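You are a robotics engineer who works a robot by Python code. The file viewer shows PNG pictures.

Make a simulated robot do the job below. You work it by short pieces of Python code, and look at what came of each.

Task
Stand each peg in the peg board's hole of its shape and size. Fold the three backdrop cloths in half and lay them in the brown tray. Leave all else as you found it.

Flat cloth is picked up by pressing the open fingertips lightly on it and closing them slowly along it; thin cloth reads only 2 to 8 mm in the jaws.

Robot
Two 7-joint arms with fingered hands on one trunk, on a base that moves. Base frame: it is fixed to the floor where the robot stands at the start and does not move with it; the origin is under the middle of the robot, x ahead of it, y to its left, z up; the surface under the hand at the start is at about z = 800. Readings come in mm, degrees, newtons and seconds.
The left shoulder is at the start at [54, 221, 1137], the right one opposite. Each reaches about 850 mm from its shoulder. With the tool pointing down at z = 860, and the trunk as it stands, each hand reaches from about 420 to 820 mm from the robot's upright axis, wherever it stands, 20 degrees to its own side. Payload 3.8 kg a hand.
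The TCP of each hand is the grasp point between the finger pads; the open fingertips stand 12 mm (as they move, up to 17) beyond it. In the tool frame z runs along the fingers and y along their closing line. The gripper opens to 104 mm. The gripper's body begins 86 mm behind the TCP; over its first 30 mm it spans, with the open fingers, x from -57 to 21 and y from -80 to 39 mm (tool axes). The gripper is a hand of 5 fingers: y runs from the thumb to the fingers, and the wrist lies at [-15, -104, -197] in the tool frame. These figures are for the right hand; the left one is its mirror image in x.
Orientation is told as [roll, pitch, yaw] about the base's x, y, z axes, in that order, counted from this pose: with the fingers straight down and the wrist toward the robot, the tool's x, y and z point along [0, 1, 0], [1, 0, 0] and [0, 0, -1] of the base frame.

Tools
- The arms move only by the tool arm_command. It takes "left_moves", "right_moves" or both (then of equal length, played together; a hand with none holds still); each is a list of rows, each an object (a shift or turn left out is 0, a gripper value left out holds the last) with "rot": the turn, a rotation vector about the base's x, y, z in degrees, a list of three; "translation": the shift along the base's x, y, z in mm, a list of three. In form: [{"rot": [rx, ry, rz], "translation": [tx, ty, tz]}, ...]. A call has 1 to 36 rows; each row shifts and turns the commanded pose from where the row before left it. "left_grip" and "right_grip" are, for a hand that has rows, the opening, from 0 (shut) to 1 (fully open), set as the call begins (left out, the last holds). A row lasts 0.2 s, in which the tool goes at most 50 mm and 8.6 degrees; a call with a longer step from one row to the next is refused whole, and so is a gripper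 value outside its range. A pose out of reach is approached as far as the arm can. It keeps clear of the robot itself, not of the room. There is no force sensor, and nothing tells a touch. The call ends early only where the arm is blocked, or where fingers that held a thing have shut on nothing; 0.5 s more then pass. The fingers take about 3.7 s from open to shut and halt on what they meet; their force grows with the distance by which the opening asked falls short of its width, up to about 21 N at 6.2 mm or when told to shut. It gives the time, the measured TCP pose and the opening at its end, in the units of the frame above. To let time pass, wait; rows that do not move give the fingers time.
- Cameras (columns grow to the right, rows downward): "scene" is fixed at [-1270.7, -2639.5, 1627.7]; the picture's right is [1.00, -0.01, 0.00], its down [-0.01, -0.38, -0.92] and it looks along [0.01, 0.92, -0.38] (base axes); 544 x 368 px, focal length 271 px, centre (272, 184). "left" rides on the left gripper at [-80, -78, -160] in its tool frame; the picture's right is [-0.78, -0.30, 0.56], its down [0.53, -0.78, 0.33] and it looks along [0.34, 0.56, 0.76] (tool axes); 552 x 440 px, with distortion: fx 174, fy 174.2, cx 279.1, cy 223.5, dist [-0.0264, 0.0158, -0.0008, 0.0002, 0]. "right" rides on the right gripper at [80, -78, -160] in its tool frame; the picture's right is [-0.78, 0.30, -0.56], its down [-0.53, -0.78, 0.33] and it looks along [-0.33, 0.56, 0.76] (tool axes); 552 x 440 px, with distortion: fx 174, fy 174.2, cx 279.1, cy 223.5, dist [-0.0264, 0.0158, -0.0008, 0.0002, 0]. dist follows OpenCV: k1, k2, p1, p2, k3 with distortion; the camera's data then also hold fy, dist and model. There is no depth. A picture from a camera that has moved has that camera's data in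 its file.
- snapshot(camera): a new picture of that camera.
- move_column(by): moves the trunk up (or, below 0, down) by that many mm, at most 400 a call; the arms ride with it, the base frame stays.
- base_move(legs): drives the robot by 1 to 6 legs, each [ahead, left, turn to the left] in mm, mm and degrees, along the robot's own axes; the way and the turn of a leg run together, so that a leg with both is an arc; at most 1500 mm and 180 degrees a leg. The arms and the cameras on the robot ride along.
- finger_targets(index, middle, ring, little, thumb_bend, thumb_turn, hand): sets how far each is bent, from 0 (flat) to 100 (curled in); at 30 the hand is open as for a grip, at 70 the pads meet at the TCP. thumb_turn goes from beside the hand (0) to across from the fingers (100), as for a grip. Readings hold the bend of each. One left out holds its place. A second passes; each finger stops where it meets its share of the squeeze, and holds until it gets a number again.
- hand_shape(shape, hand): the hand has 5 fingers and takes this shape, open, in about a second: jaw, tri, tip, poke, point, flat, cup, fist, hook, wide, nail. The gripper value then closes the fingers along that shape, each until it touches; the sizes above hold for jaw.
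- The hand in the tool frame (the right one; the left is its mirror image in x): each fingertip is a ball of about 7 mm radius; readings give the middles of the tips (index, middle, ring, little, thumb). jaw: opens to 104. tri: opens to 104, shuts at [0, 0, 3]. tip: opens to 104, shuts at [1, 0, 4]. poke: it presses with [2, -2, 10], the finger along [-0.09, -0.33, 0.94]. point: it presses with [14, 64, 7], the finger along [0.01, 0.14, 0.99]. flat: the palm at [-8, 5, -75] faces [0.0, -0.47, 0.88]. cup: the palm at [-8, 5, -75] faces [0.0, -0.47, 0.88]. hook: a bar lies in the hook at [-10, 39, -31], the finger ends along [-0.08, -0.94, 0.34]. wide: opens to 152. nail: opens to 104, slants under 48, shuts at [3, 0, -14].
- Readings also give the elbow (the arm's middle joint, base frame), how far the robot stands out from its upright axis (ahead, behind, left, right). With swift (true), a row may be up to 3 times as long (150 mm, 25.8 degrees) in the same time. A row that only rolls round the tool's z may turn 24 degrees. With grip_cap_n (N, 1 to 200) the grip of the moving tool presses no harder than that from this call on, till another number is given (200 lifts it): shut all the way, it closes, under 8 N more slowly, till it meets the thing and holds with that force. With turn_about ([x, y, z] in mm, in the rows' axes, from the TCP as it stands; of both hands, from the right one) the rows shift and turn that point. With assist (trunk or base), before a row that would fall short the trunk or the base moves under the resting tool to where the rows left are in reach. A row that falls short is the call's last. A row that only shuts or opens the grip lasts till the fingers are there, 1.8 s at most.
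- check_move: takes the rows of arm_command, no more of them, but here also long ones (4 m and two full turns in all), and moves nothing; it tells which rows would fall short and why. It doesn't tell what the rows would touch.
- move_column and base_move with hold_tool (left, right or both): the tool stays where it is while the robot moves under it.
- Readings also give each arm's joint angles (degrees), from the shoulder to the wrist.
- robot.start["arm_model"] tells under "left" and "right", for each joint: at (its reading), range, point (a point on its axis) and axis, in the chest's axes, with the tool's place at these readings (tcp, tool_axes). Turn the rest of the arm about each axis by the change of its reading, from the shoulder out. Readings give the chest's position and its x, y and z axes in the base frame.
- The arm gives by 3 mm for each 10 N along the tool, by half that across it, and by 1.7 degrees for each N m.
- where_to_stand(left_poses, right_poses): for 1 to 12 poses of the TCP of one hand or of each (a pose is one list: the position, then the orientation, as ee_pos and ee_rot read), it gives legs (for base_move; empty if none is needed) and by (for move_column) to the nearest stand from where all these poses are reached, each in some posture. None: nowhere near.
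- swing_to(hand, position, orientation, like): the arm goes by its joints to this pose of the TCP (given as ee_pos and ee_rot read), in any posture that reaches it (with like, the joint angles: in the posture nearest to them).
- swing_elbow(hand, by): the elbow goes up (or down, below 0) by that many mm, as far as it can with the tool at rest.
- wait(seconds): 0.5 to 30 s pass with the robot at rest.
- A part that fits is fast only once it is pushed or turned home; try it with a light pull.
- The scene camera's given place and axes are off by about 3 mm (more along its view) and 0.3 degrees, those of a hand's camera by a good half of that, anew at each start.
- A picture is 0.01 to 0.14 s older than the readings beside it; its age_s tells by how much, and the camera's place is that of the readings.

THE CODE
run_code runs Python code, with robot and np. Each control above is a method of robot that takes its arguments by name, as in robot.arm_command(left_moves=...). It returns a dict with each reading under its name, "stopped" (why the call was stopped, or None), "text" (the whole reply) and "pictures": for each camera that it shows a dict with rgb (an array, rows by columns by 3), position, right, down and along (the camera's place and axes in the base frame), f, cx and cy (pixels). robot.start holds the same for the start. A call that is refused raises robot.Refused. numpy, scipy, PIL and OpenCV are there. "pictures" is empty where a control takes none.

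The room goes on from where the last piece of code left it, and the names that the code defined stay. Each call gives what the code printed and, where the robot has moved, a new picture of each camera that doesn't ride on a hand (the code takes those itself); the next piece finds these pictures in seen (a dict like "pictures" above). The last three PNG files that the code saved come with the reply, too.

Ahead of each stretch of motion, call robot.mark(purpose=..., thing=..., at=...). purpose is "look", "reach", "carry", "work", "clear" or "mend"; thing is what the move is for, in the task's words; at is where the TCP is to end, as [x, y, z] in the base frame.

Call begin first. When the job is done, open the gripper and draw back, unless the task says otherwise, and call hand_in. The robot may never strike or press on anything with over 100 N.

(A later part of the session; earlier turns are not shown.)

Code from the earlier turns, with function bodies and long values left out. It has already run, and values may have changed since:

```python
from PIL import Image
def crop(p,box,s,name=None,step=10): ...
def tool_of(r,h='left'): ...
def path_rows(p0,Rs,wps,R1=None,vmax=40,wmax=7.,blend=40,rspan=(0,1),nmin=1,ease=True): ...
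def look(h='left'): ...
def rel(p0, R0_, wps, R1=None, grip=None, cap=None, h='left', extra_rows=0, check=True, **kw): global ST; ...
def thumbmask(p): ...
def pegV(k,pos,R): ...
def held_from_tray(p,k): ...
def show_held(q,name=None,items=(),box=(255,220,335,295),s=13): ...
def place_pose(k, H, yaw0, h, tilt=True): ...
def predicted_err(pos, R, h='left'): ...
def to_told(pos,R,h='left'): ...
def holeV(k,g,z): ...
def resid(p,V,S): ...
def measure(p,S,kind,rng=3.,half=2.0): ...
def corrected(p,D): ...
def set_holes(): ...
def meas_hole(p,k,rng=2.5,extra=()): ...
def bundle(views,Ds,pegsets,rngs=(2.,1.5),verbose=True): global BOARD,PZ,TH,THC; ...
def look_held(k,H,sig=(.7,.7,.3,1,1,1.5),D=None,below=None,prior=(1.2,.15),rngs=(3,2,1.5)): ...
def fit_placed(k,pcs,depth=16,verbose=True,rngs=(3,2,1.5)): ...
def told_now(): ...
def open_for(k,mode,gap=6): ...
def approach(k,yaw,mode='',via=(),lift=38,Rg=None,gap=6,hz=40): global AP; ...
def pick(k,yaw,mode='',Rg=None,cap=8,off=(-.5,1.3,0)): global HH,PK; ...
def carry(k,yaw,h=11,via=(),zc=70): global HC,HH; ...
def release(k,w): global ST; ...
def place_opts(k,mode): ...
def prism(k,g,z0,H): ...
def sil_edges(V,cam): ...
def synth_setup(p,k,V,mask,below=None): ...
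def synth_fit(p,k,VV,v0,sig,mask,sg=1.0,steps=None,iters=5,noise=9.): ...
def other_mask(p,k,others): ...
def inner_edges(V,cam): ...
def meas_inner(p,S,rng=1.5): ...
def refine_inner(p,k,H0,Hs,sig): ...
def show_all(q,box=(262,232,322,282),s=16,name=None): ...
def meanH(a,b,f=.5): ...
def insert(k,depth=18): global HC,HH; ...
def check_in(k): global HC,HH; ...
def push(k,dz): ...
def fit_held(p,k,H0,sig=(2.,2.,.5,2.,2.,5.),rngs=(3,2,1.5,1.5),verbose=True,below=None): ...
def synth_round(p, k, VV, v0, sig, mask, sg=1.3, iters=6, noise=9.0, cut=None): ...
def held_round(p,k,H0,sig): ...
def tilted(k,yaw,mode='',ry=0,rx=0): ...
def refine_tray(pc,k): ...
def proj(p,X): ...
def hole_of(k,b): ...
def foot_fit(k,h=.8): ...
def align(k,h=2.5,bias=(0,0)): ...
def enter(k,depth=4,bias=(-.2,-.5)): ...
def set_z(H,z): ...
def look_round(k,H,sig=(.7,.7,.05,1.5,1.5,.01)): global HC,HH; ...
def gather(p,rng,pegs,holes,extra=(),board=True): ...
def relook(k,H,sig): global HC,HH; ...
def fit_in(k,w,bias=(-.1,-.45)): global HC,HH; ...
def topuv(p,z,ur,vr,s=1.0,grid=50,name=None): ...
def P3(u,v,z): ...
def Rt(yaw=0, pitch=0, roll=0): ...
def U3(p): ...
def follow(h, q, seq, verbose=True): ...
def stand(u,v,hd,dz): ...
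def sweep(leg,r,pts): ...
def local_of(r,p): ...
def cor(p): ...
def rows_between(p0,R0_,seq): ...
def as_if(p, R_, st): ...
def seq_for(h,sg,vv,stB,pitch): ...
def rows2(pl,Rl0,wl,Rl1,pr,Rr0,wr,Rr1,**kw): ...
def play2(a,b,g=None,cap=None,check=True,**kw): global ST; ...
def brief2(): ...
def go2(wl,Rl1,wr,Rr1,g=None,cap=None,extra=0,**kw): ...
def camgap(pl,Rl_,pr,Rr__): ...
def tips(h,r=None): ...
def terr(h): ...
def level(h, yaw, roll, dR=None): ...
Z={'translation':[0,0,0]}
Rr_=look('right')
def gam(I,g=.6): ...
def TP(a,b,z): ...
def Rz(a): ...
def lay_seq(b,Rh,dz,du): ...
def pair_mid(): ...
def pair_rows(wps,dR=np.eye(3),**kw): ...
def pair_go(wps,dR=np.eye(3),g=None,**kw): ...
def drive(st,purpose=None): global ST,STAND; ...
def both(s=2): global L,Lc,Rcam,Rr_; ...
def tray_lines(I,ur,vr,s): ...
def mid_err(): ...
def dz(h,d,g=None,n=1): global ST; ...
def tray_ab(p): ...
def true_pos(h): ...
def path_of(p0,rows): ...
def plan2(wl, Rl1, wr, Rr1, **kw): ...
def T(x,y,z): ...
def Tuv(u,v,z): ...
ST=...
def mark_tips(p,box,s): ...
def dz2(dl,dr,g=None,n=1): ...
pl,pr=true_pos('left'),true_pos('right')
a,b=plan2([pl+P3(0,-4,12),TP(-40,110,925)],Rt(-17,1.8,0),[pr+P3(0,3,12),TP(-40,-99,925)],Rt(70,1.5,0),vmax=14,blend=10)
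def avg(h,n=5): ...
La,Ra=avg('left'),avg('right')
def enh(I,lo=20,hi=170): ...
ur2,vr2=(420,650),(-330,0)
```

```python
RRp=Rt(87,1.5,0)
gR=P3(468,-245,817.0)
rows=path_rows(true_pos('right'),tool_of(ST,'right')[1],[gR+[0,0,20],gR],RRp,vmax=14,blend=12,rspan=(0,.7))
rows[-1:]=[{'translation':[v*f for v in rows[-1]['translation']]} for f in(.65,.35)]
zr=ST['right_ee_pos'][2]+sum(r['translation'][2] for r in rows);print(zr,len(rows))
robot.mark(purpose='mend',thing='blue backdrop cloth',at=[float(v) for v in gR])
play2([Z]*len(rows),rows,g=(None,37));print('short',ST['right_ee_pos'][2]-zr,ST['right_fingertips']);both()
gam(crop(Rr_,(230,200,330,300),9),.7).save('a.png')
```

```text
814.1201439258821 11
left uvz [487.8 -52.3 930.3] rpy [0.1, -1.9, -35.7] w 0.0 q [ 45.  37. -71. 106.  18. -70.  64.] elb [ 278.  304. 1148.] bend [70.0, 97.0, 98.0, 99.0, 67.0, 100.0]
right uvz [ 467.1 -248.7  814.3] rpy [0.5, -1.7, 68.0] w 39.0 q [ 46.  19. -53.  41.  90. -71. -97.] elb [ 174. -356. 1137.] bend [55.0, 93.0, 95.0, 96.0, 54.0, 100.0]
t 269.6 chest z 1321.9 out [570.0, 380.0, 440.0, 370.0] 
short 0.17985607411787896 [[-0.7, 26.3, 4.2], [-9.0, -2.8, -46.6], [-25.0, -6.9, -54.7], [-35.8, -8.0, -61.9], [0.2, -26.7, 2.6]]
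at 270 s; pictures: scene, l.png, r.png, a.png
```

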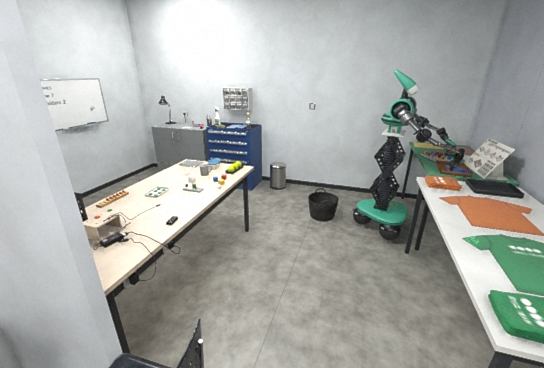

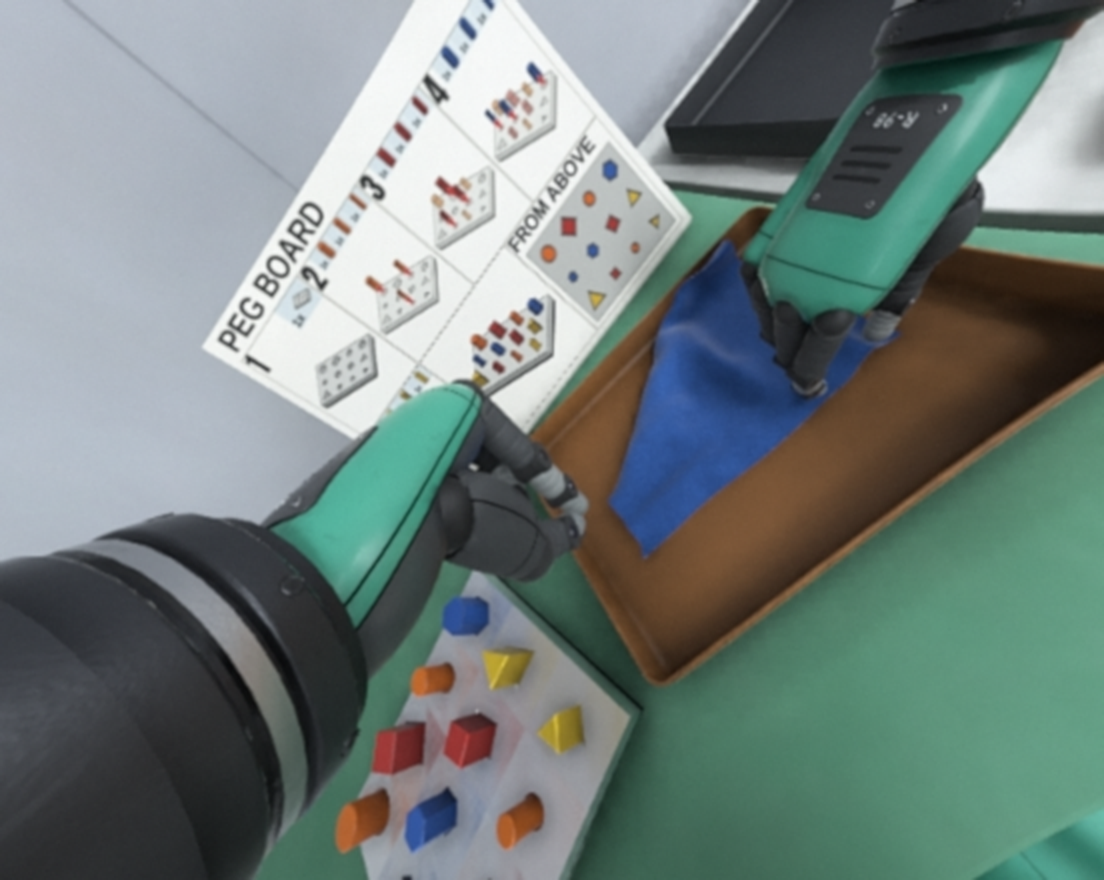

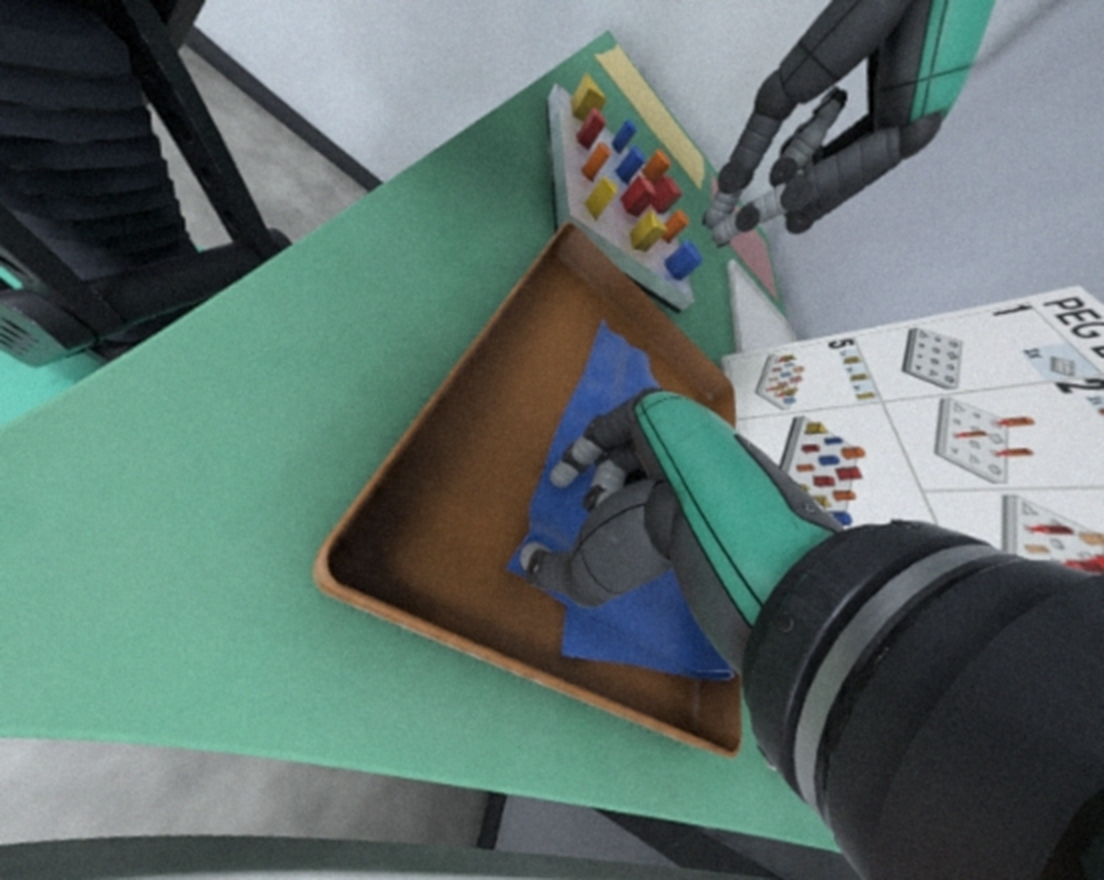

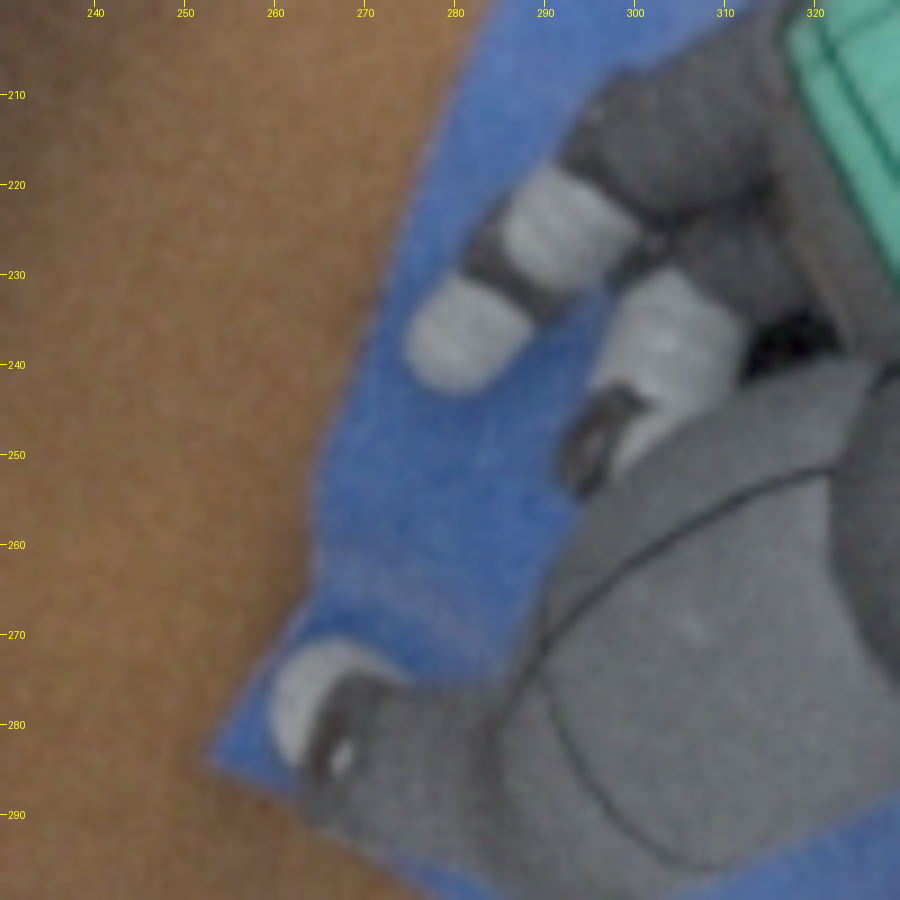

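```python
dz2(0,-1.7,g=(40,None))
dz2(0,0,g=(None,0),n=8);both()
gam(crop(Rr_,(230,200,330,300),9),.7).save('a.png')
up=[T(0,0,z) for z in(2,4,6,8,5)]
play2([Z]*5,up,check=False);print(ST['right_fingertips']);both()
```

```text
left uvz [487.6 -52.  930.3] rpy [0.1, -1.9, -35.7] w 30.8 q [ 45.  37. -71. 106.  18. -70.  64.] elb [ 278.  304. 1148.] bend [52.0, 93.0, 96.0, 98.0, 58.0, 100.0]
right uvz [ 467.8 -248.7  814.6] rpy [0.4, -1.6, 68.0] w 36.7 q [ 47.  19. -53.  41.  90. -71. -97.] elb [ 175. -356. 1137.] bend [55.0, 93.0, 95.0, 96.0, 57.0, 100.0]
t 270.3 chest z 1321.9 out [570.0, 380.0, 440.0, 370.0] 
give 0.0 2.0 [[-2.2, 28.0, 5.9], [0.4, -30.4, 2.4], [-0.7, 26.3, 4.2], [0.4, -26.6, 2.8]]
left uvz [487.6 -52.1 930.2] rpy [0.1, -1.9, -35.7] w 39.8 q [ 45.  37. -71. 106.  18. -70.  65.] elb [ 278.  304. 1148.] bend [54.0, 93.0, 95.0, 96.0, 54.0, 100.0]
right uvz [ 467.3 -248.9  813.3] rpy [0.5, -1.7, 68.0] w 0.0 q [ 46.  19. -53.  40.  90. -71. -98.] elb [ 175. -354. 1137.] bend [72.0, 98.0, 100.0, 100.0, 70.0, 100.0]
t 273.9 chest z 1321.9 out [570.0, 380.0, 440.0, 360.0] 
give -0.1 -1.3 [[0.2, 26.5, 3.9], [1.0, -28.8, 3.5], [3.1, -1.2, 1.8], [-6.9, 3.8, 0.6]]
left uvz [487.6 -52.1 930.1] rpy [0.1, -1.9, -35.7] w 39.8 q [ 45.  37. -71. 106.  18. -70.  65.] elb [ 277.  304. 1148.] bend [54.0, 93.0, 95.0, 96.0, 54.0, 100.0]
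right uvz [ 466.8 -249.2  837.7] rpy [0.5, -1.7, 68.0] w 0.0 q [ 46.  22. -53.  49.  89. -72. -92.] elb [ 166. -371. 1138.] bend [72.0, 97.0, 99.0, 100.0, 70.0, 100.0]
t 275.4 chest z 1321.9 out [570.0, 380.0, 440.0, 380.0] 
[[3.1, -1.2, 1.8], [-8.6, -3.1, -53.7], [-24.9, -6.2, -62.2], [-36.3, -7.5, -66.5], [-7.6, -0.1, 1.4]]
at 275 s; pictures: scene, a.png, l.png, r.png
```

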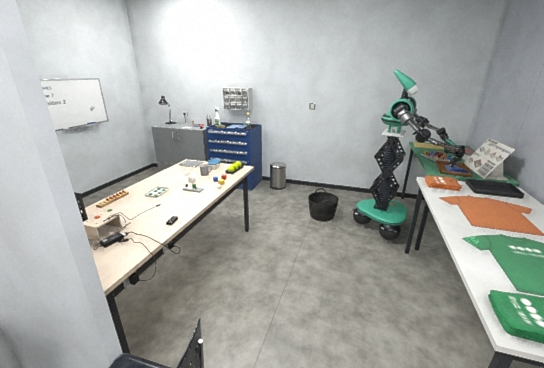

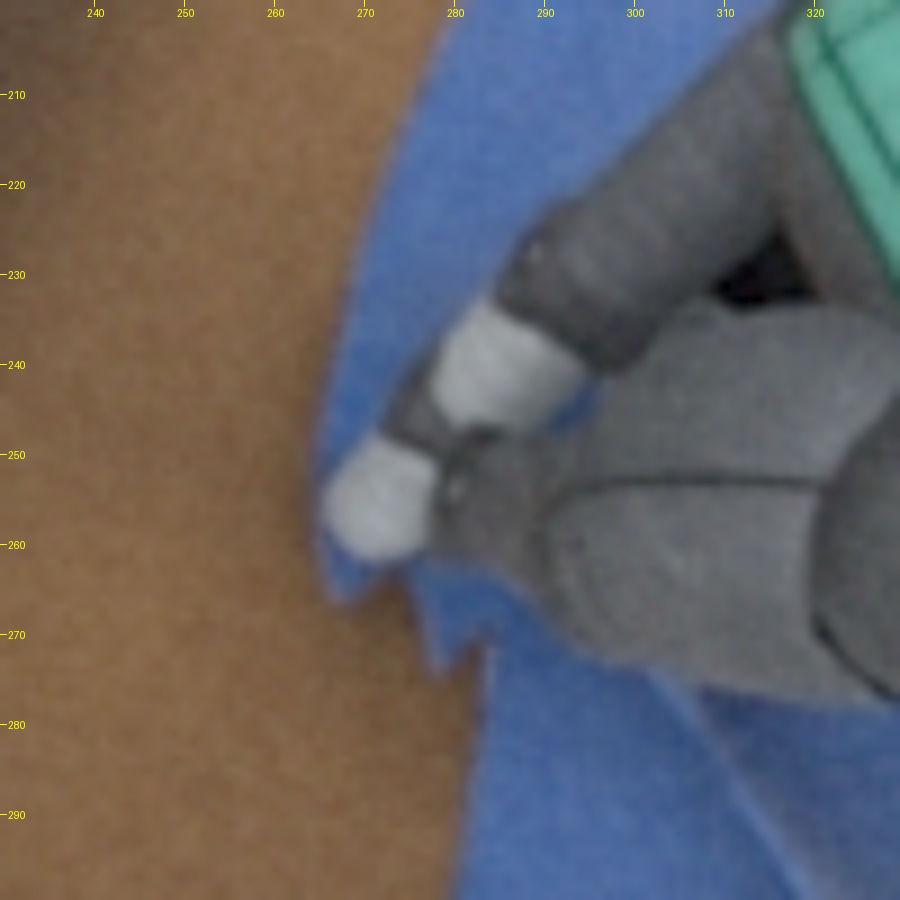

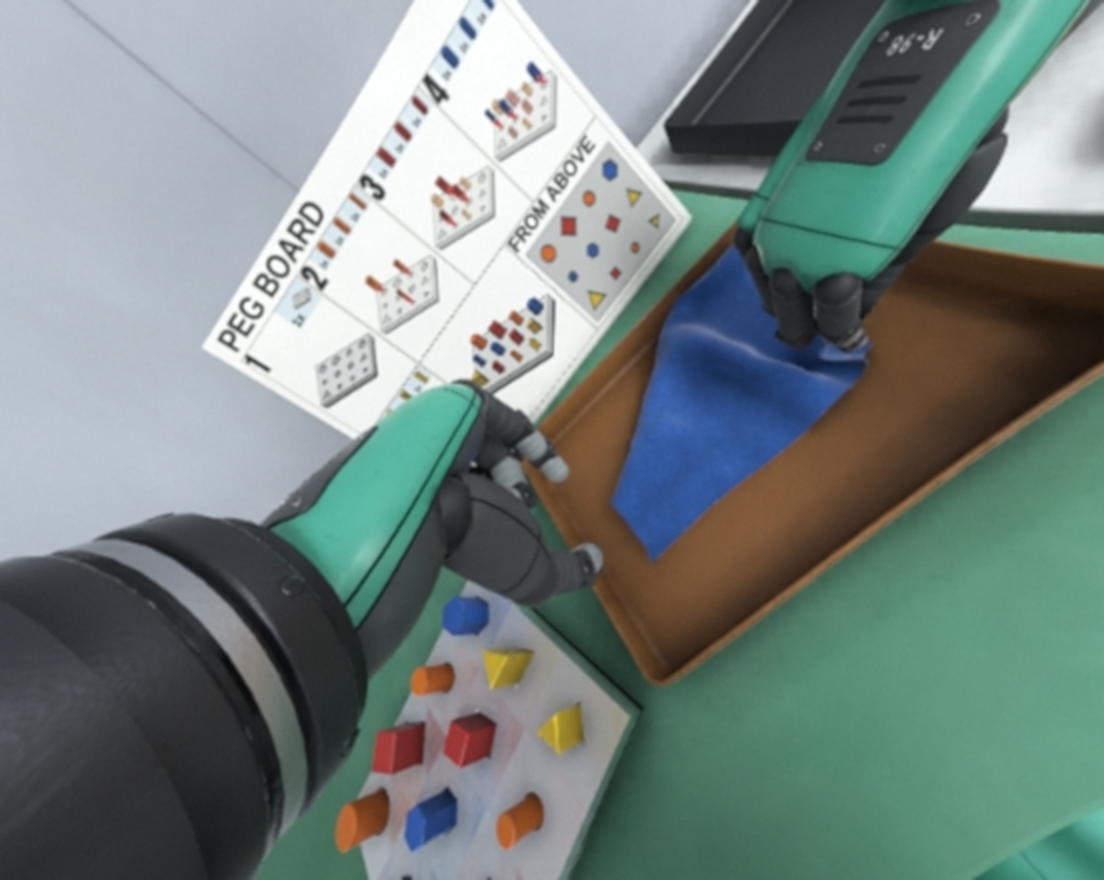

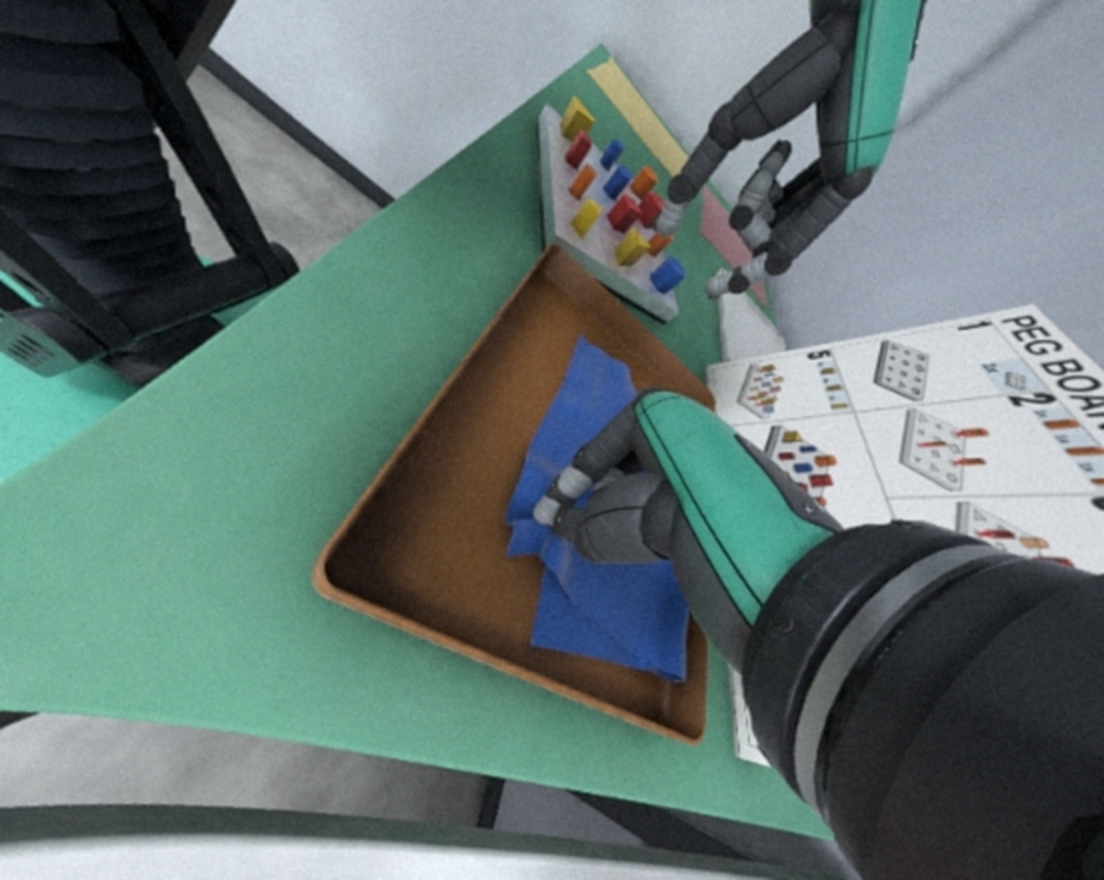

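```python
rel(true_pos('right'),tool_of(ST,'right')[1],[P3(466,-238,868)],h='right',vmax=15,grip=20)
ST=robot.hand_shape(shape='tri',hand='right')
La,Ra=avg('left',3),avg('right',3)
enh(topuv(La,806,ur2,vr2,4.5,grid=25)).save('a.png');enh(topuv(Ra,806,ur2,vr2,4.5,grid=25)).save('b.png')
```

```text
t 276.3 right [362.5, -378.6, 865.6] [0.4, -1.6, 67.9] w 17.9 q [46.5, 26.6, -54.7, 57.6, 90.8, -72.6, -86.1] elb [25.1, -418.9, 1143.9] chest z 1321.3
at 277 s; pictures: scene, a.png, b.png
```

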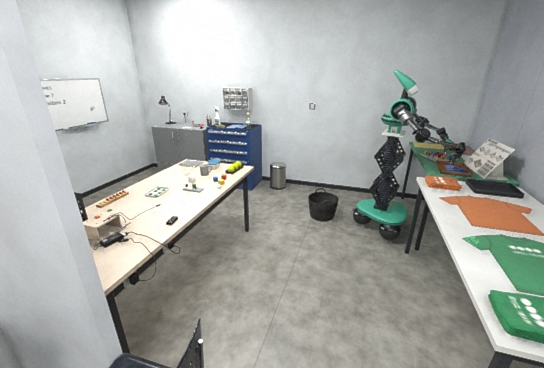

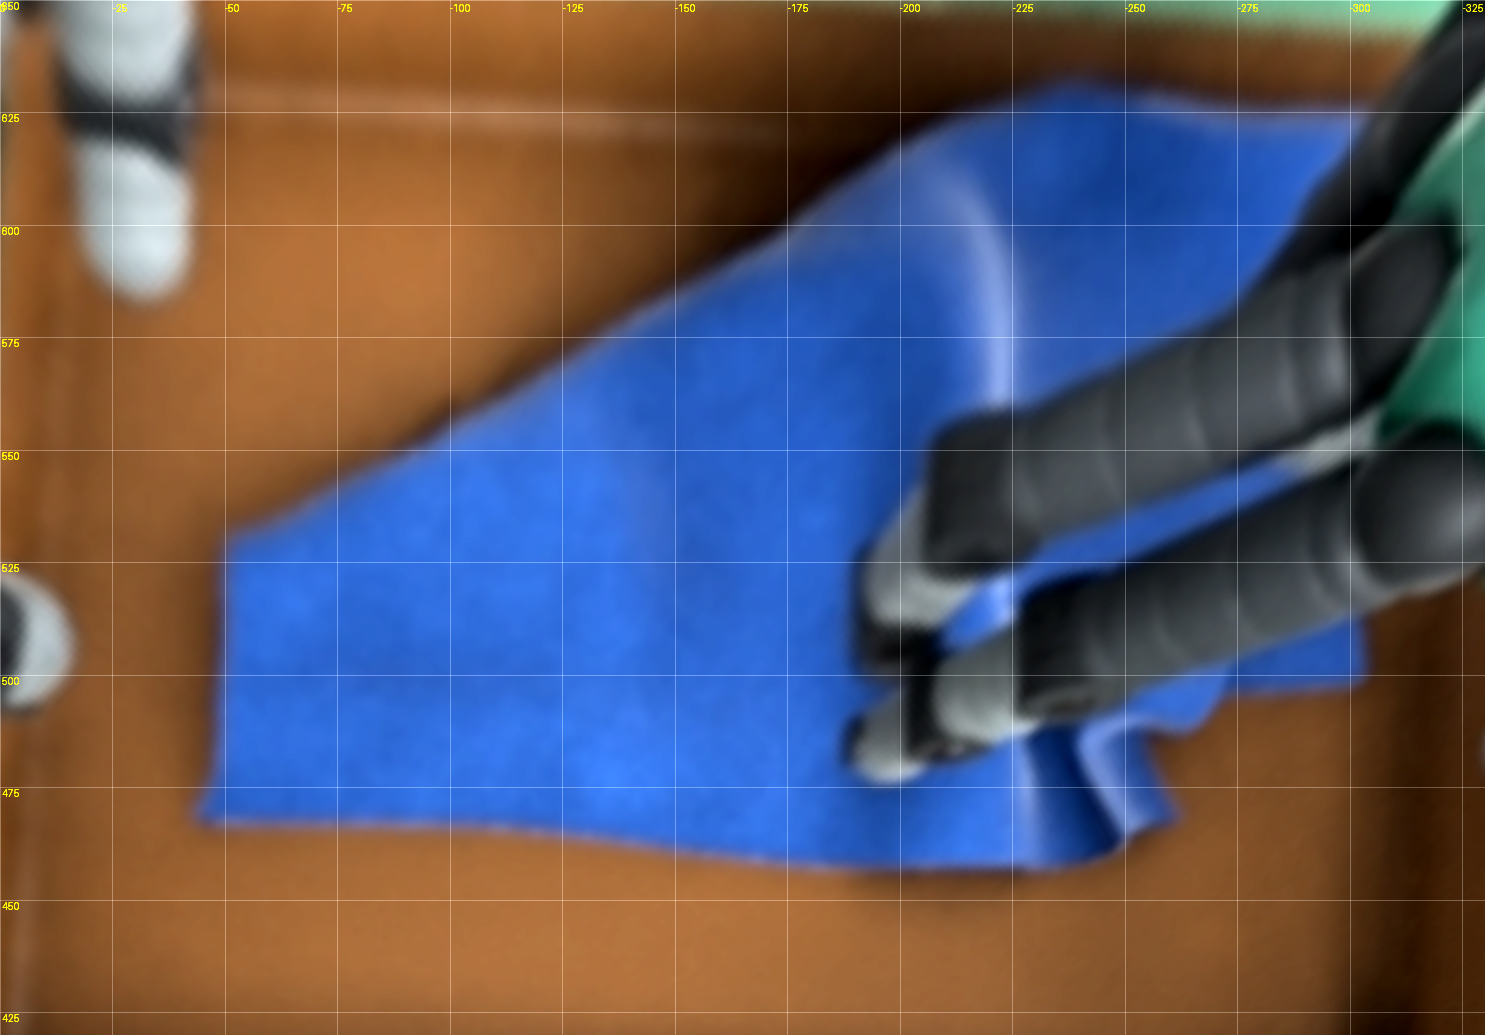

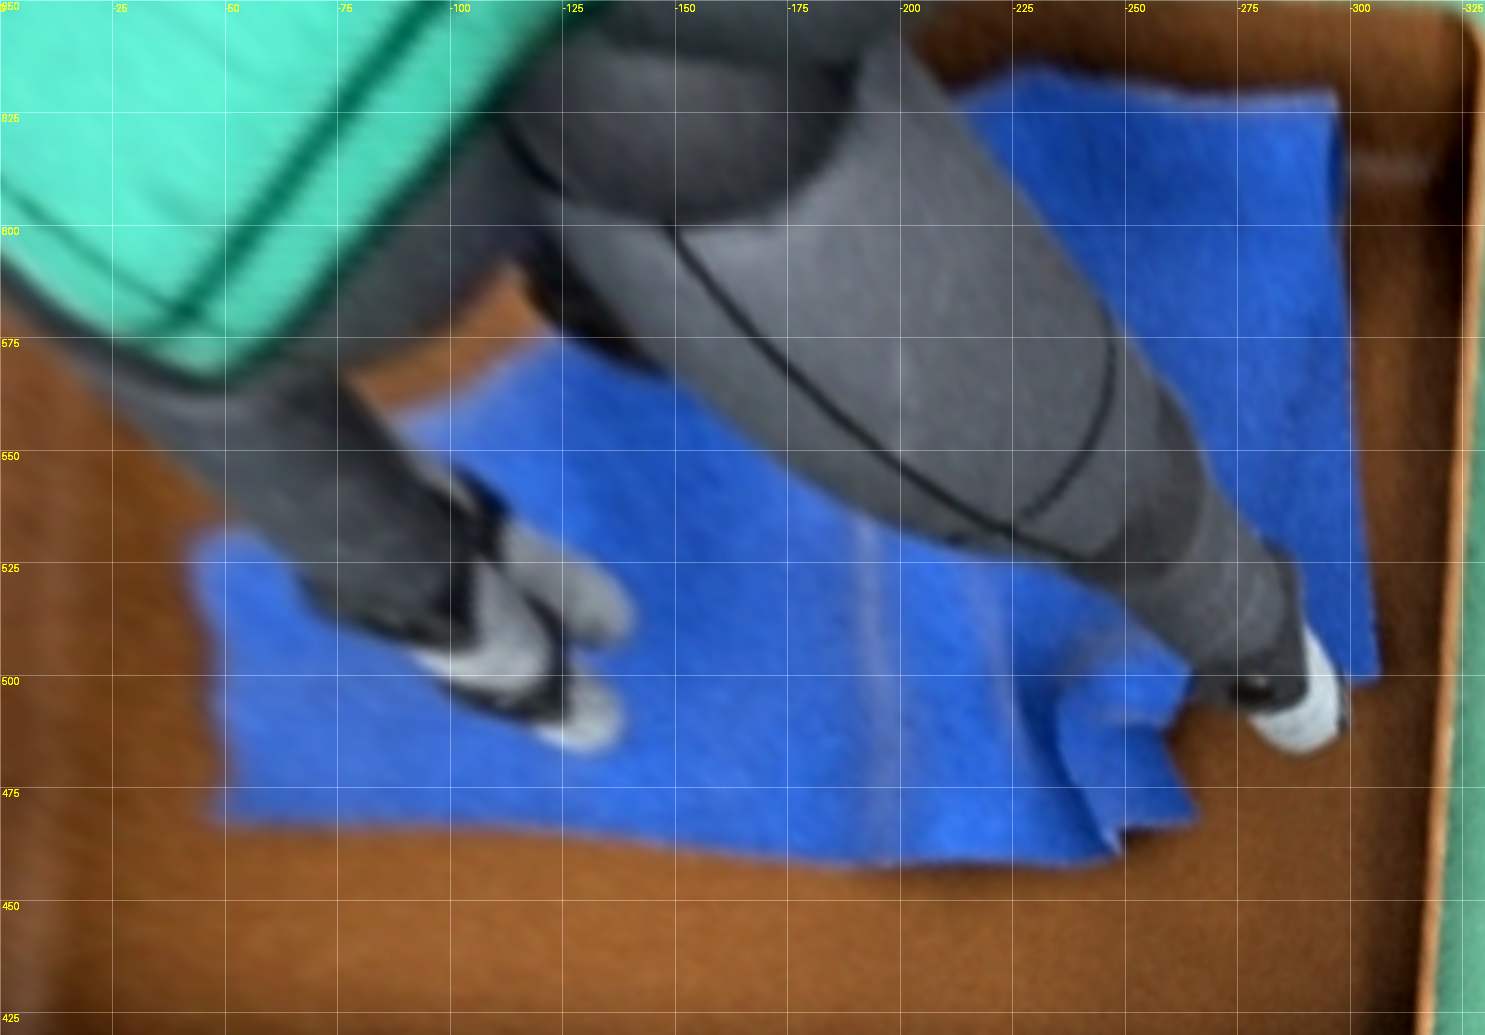

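```python
RRp=Rt(93,1.5,3)
gR=P3(466.5,-231,817.0)
rows=path_rows(true_pos('right'),tool_of(ST,'right')[1],[gR+[0,0,15],gR],RRp,vmax=6,blend=10,rspan=(0,.7))
zr=ST['right_ee_pos'][2]+sum(r['translation'][2] for r in rows);print(zr,len(rows))
ST=robot.arm_command(right_moves=rows,right_grip=46/104);brief2();print('short',ST['right_ee_pos'][2]-zr,ST['right_fingertips']);both()
gam(crop(Rr_,(230,200,330,300),9),.7).save('a.png')
```

```text
814.1871683811456 11
left uvz [487.6 -52.2 930.2] rpy [0.1, -1.9, -35.7] w 39.8 q [ 45.  37. -71. 106.  18. -70.  64.] elb [ 278.  304. 1148.] bend [54.0, 93.0, 95.0, 96.0, 54.0, 100.0]
right uvz [ 464.8 -234.8  814.3] rpy [2.7, -1.6, 74.4] w 45.2 q [  51.   13.  -56.   31.   91.  -76. -103.] elb [ 197. -330. 1148.] bend [53.0, 53.0, 95.0, 96.0, 52.0, 100.0]
t 282.0 chest z 1321.3 out [590.0, 380.0, 440.0, 340.0] 
short 0.11283161885432946 [[8.8, 30.2, 4.3], [-8.3, 30.0, 3.8], [-24.5, -6.5, -55.0], [-35.9, -8.2, -62.3], [-0.3, -30.3, 3.3]]
at 282 s; pictures: scene, l.png, r.png, a.png
```

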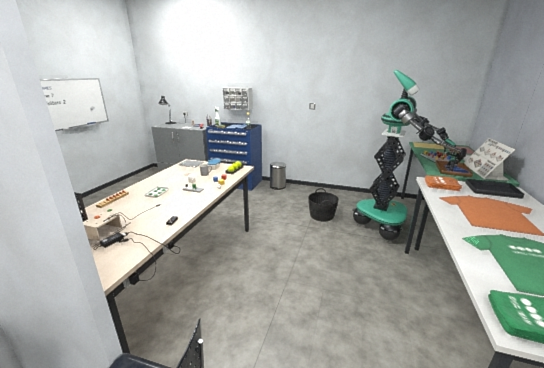

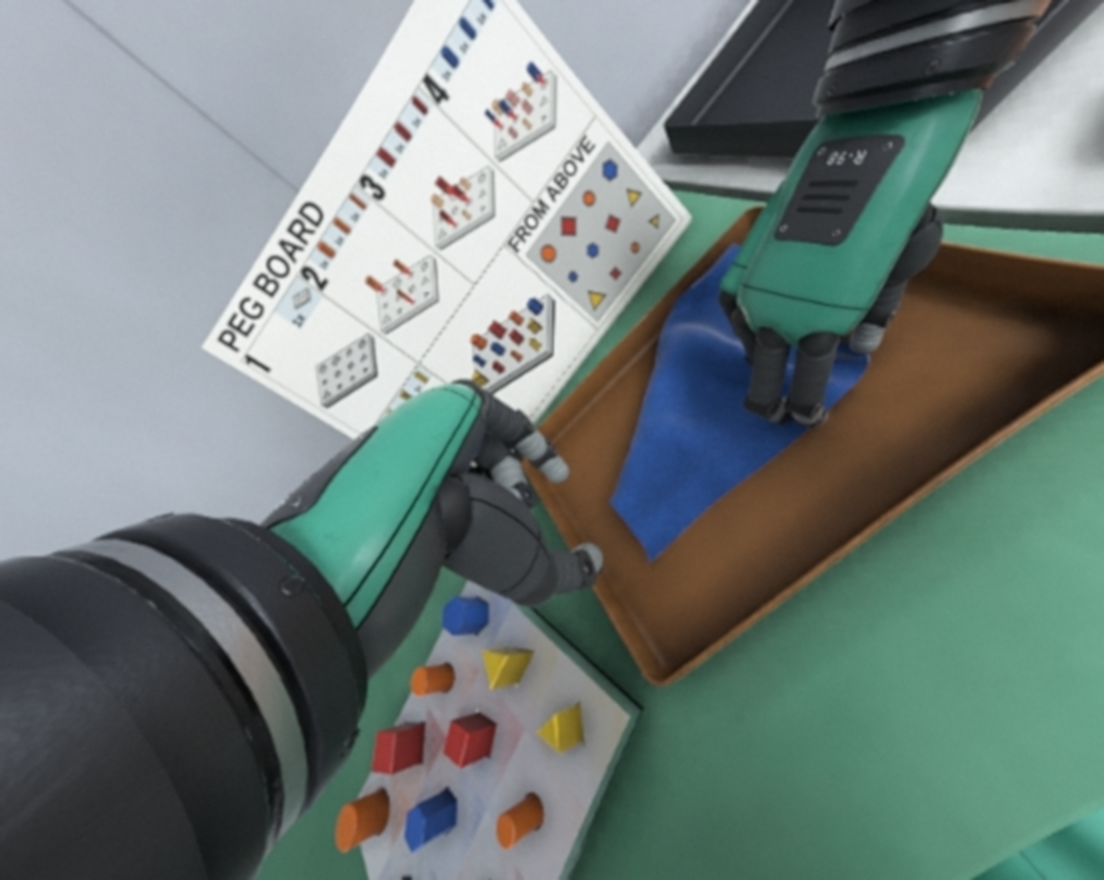

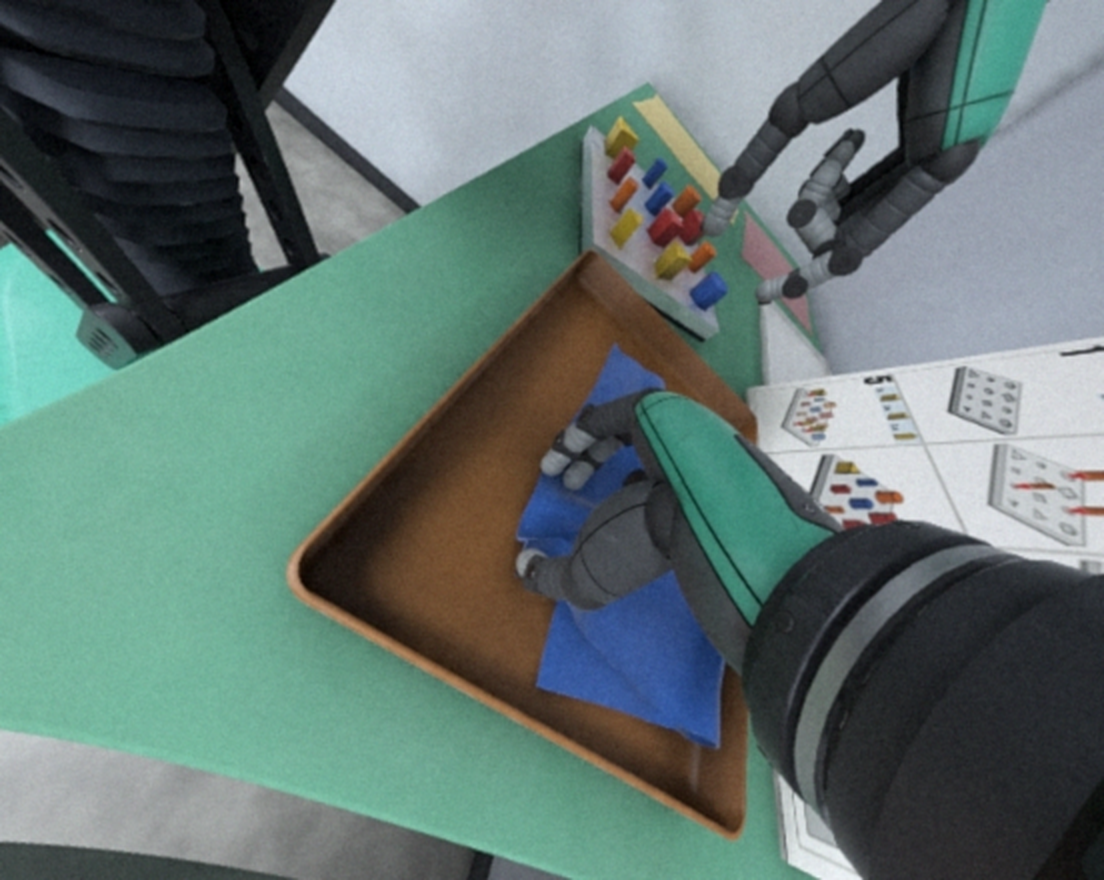

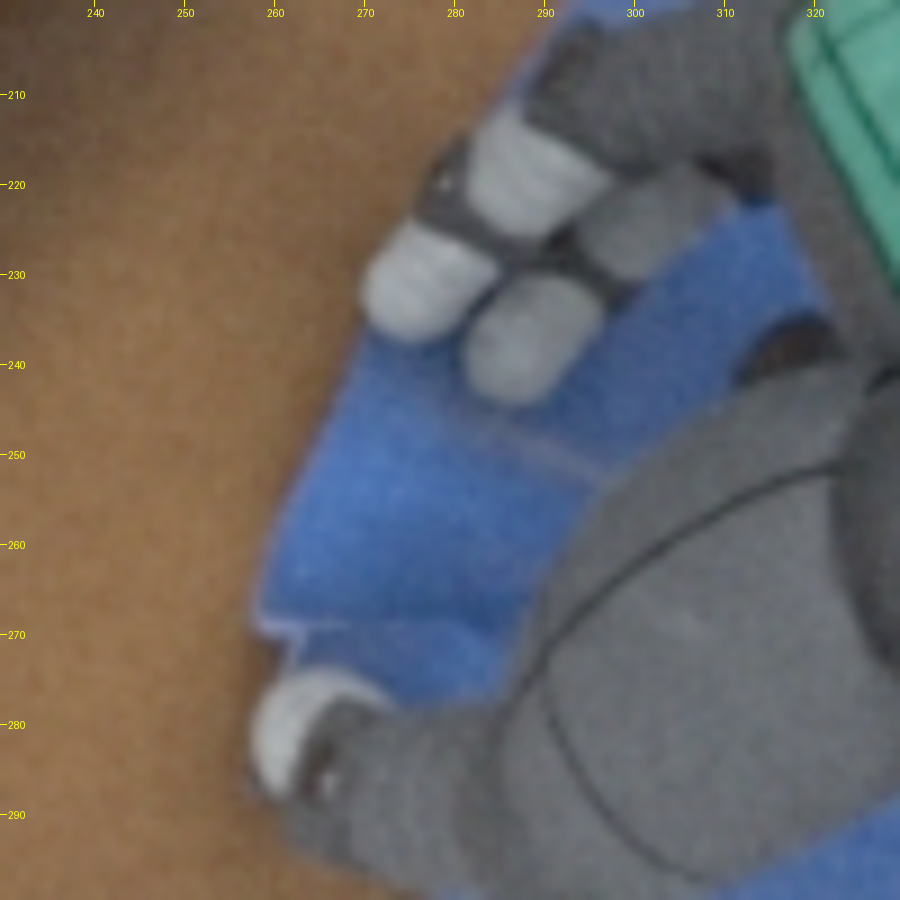

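```python
def g1(h,w,cap=None,n=1,rows=None):
    global ST
    z0=ST[h+'_ee_pos'][2];k={h+'_moves':rows or [Z]*n}
    if w is not None:k[h+'_grip']=w/104
    if cap:k['grip_cap_n']=cap
    ST=robot.arm_command(**k);print(h,'dz',round(ST[h+'_ee_pos'][2]-z0,1),'w',ST[h+'_gripper_width'],ST[h+'_bend'],[ST[h+'_fingertips'][i] for i in(0,1,4)],ST['stopped'],ST['time'])
g1('right',None,rows=[T(0,0,-1.2)])
g1('right',7,n=6);both();gam(crop(Rr_,(230,200,330,300),9),.7).save('a.png')
```

```text
right dz -0.1 w 45.6 [53.0, 53.0, 95.0, 96.0, 53.0, 100.0] [[8.8, 30.2, 4.3], [-8.3, 30.0, 3.8], [-0.3, -31.3, 3.1]] None 282.7
right dz -0.4 w 3.1 [69.0, 70.0, 98.0, 99.0, 68.0, 100.0] [[10.0, 7.9, 4.1], [-8.0, 6.9, 4.2], [1.6, -9.7, 2.9]] None 285.2
at 285 s; pictures: scene, l.png, r.png, a.png
```

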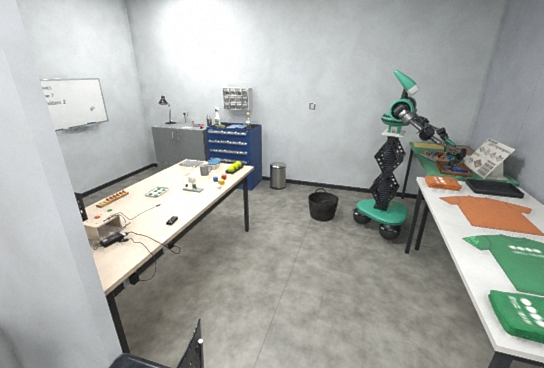

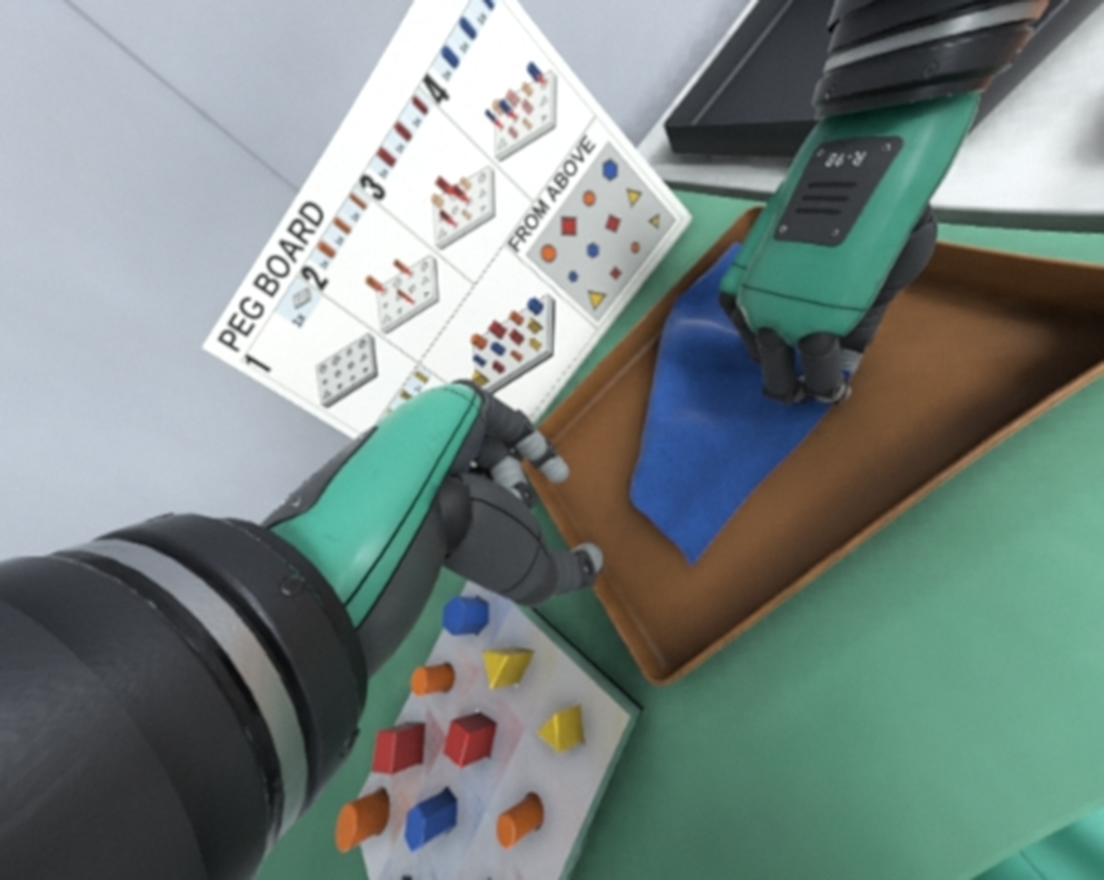

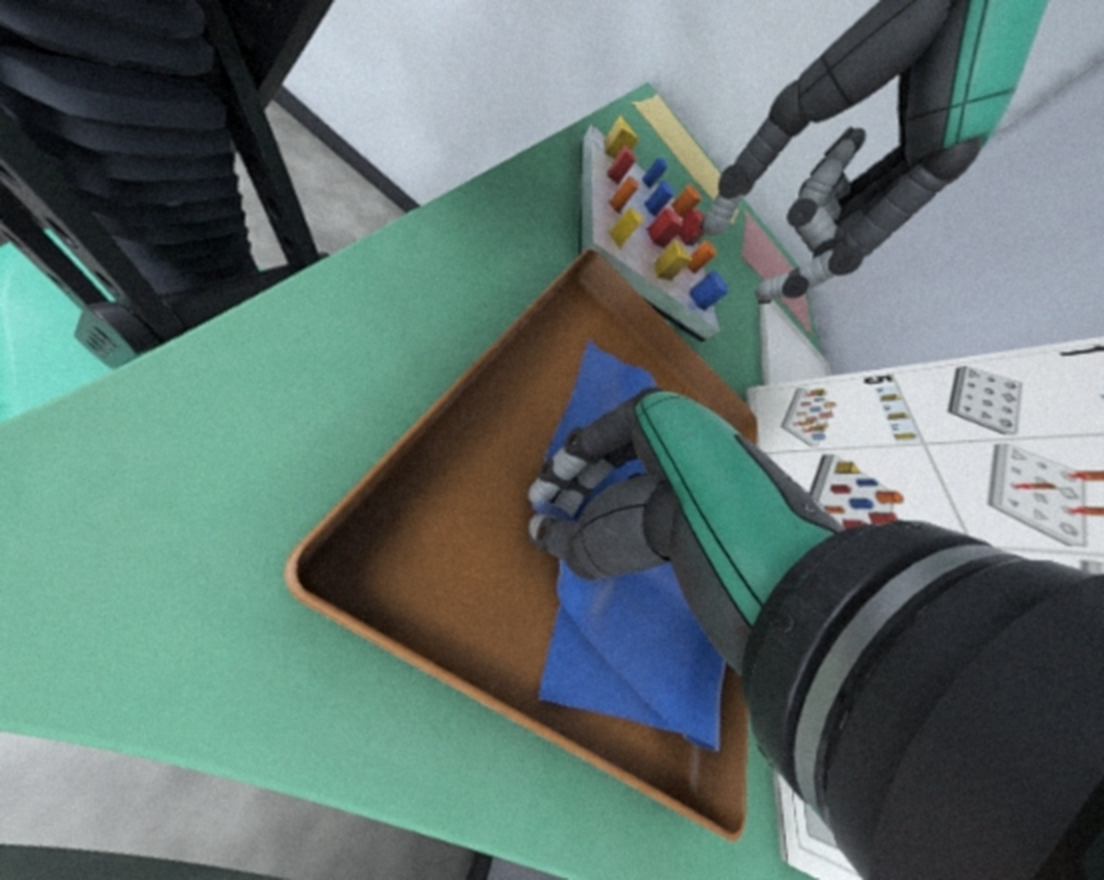

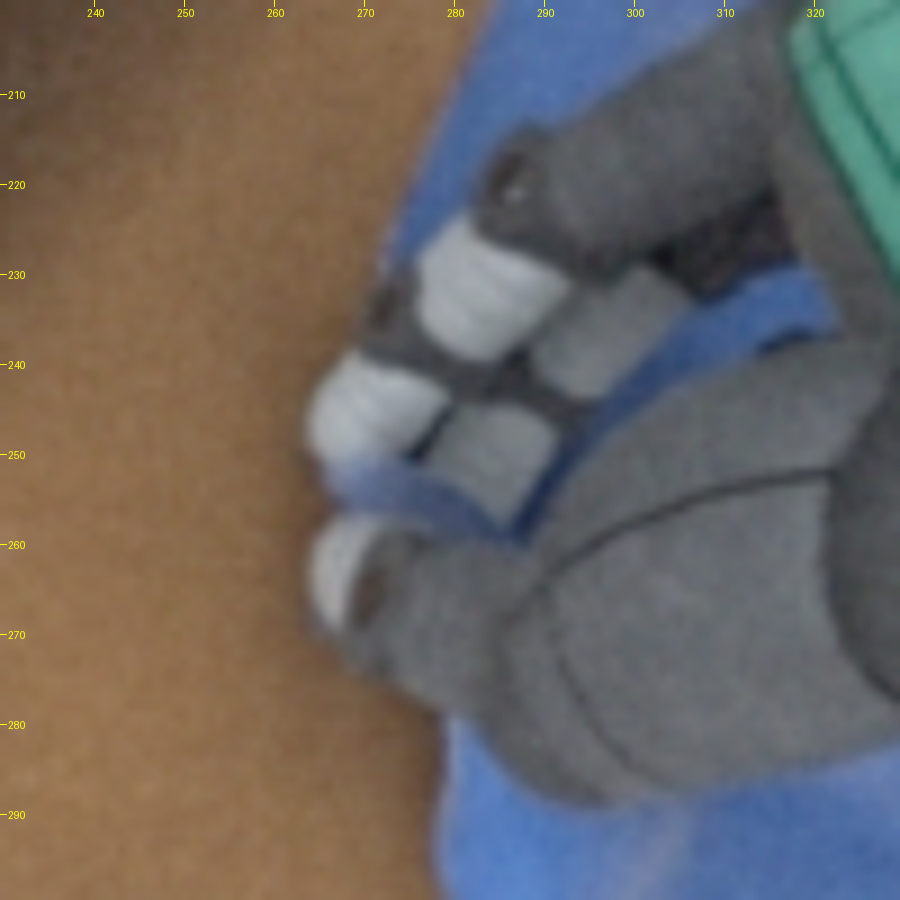

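```python
g1('right',0,cap=10,n=2)
g1('right',None,rows=[T(0,0,z) for z in(2,4,7,10,10,7)]);both()
```

```text
right dz -0.1 w 2.3 [70.0, 70.0, 100.0, 100.0, 69.0, 100.0] [[9.2, 7.2, 4.4], [-9.1, 6.9, 2.6], [-0.1, -9.3, 2.8]] None 286.3
right dz 39.4 w 2.3 [70.0, 70.0, 100.0, 100.0, 69.0, 100.0] [[8.4, 6.0, 3.9], [-9.1, 7.3, 4.2], [-0.1, -9.3, 2.8]] None 287.9
at 288 s; pictures: scene, l.png, r.png
```

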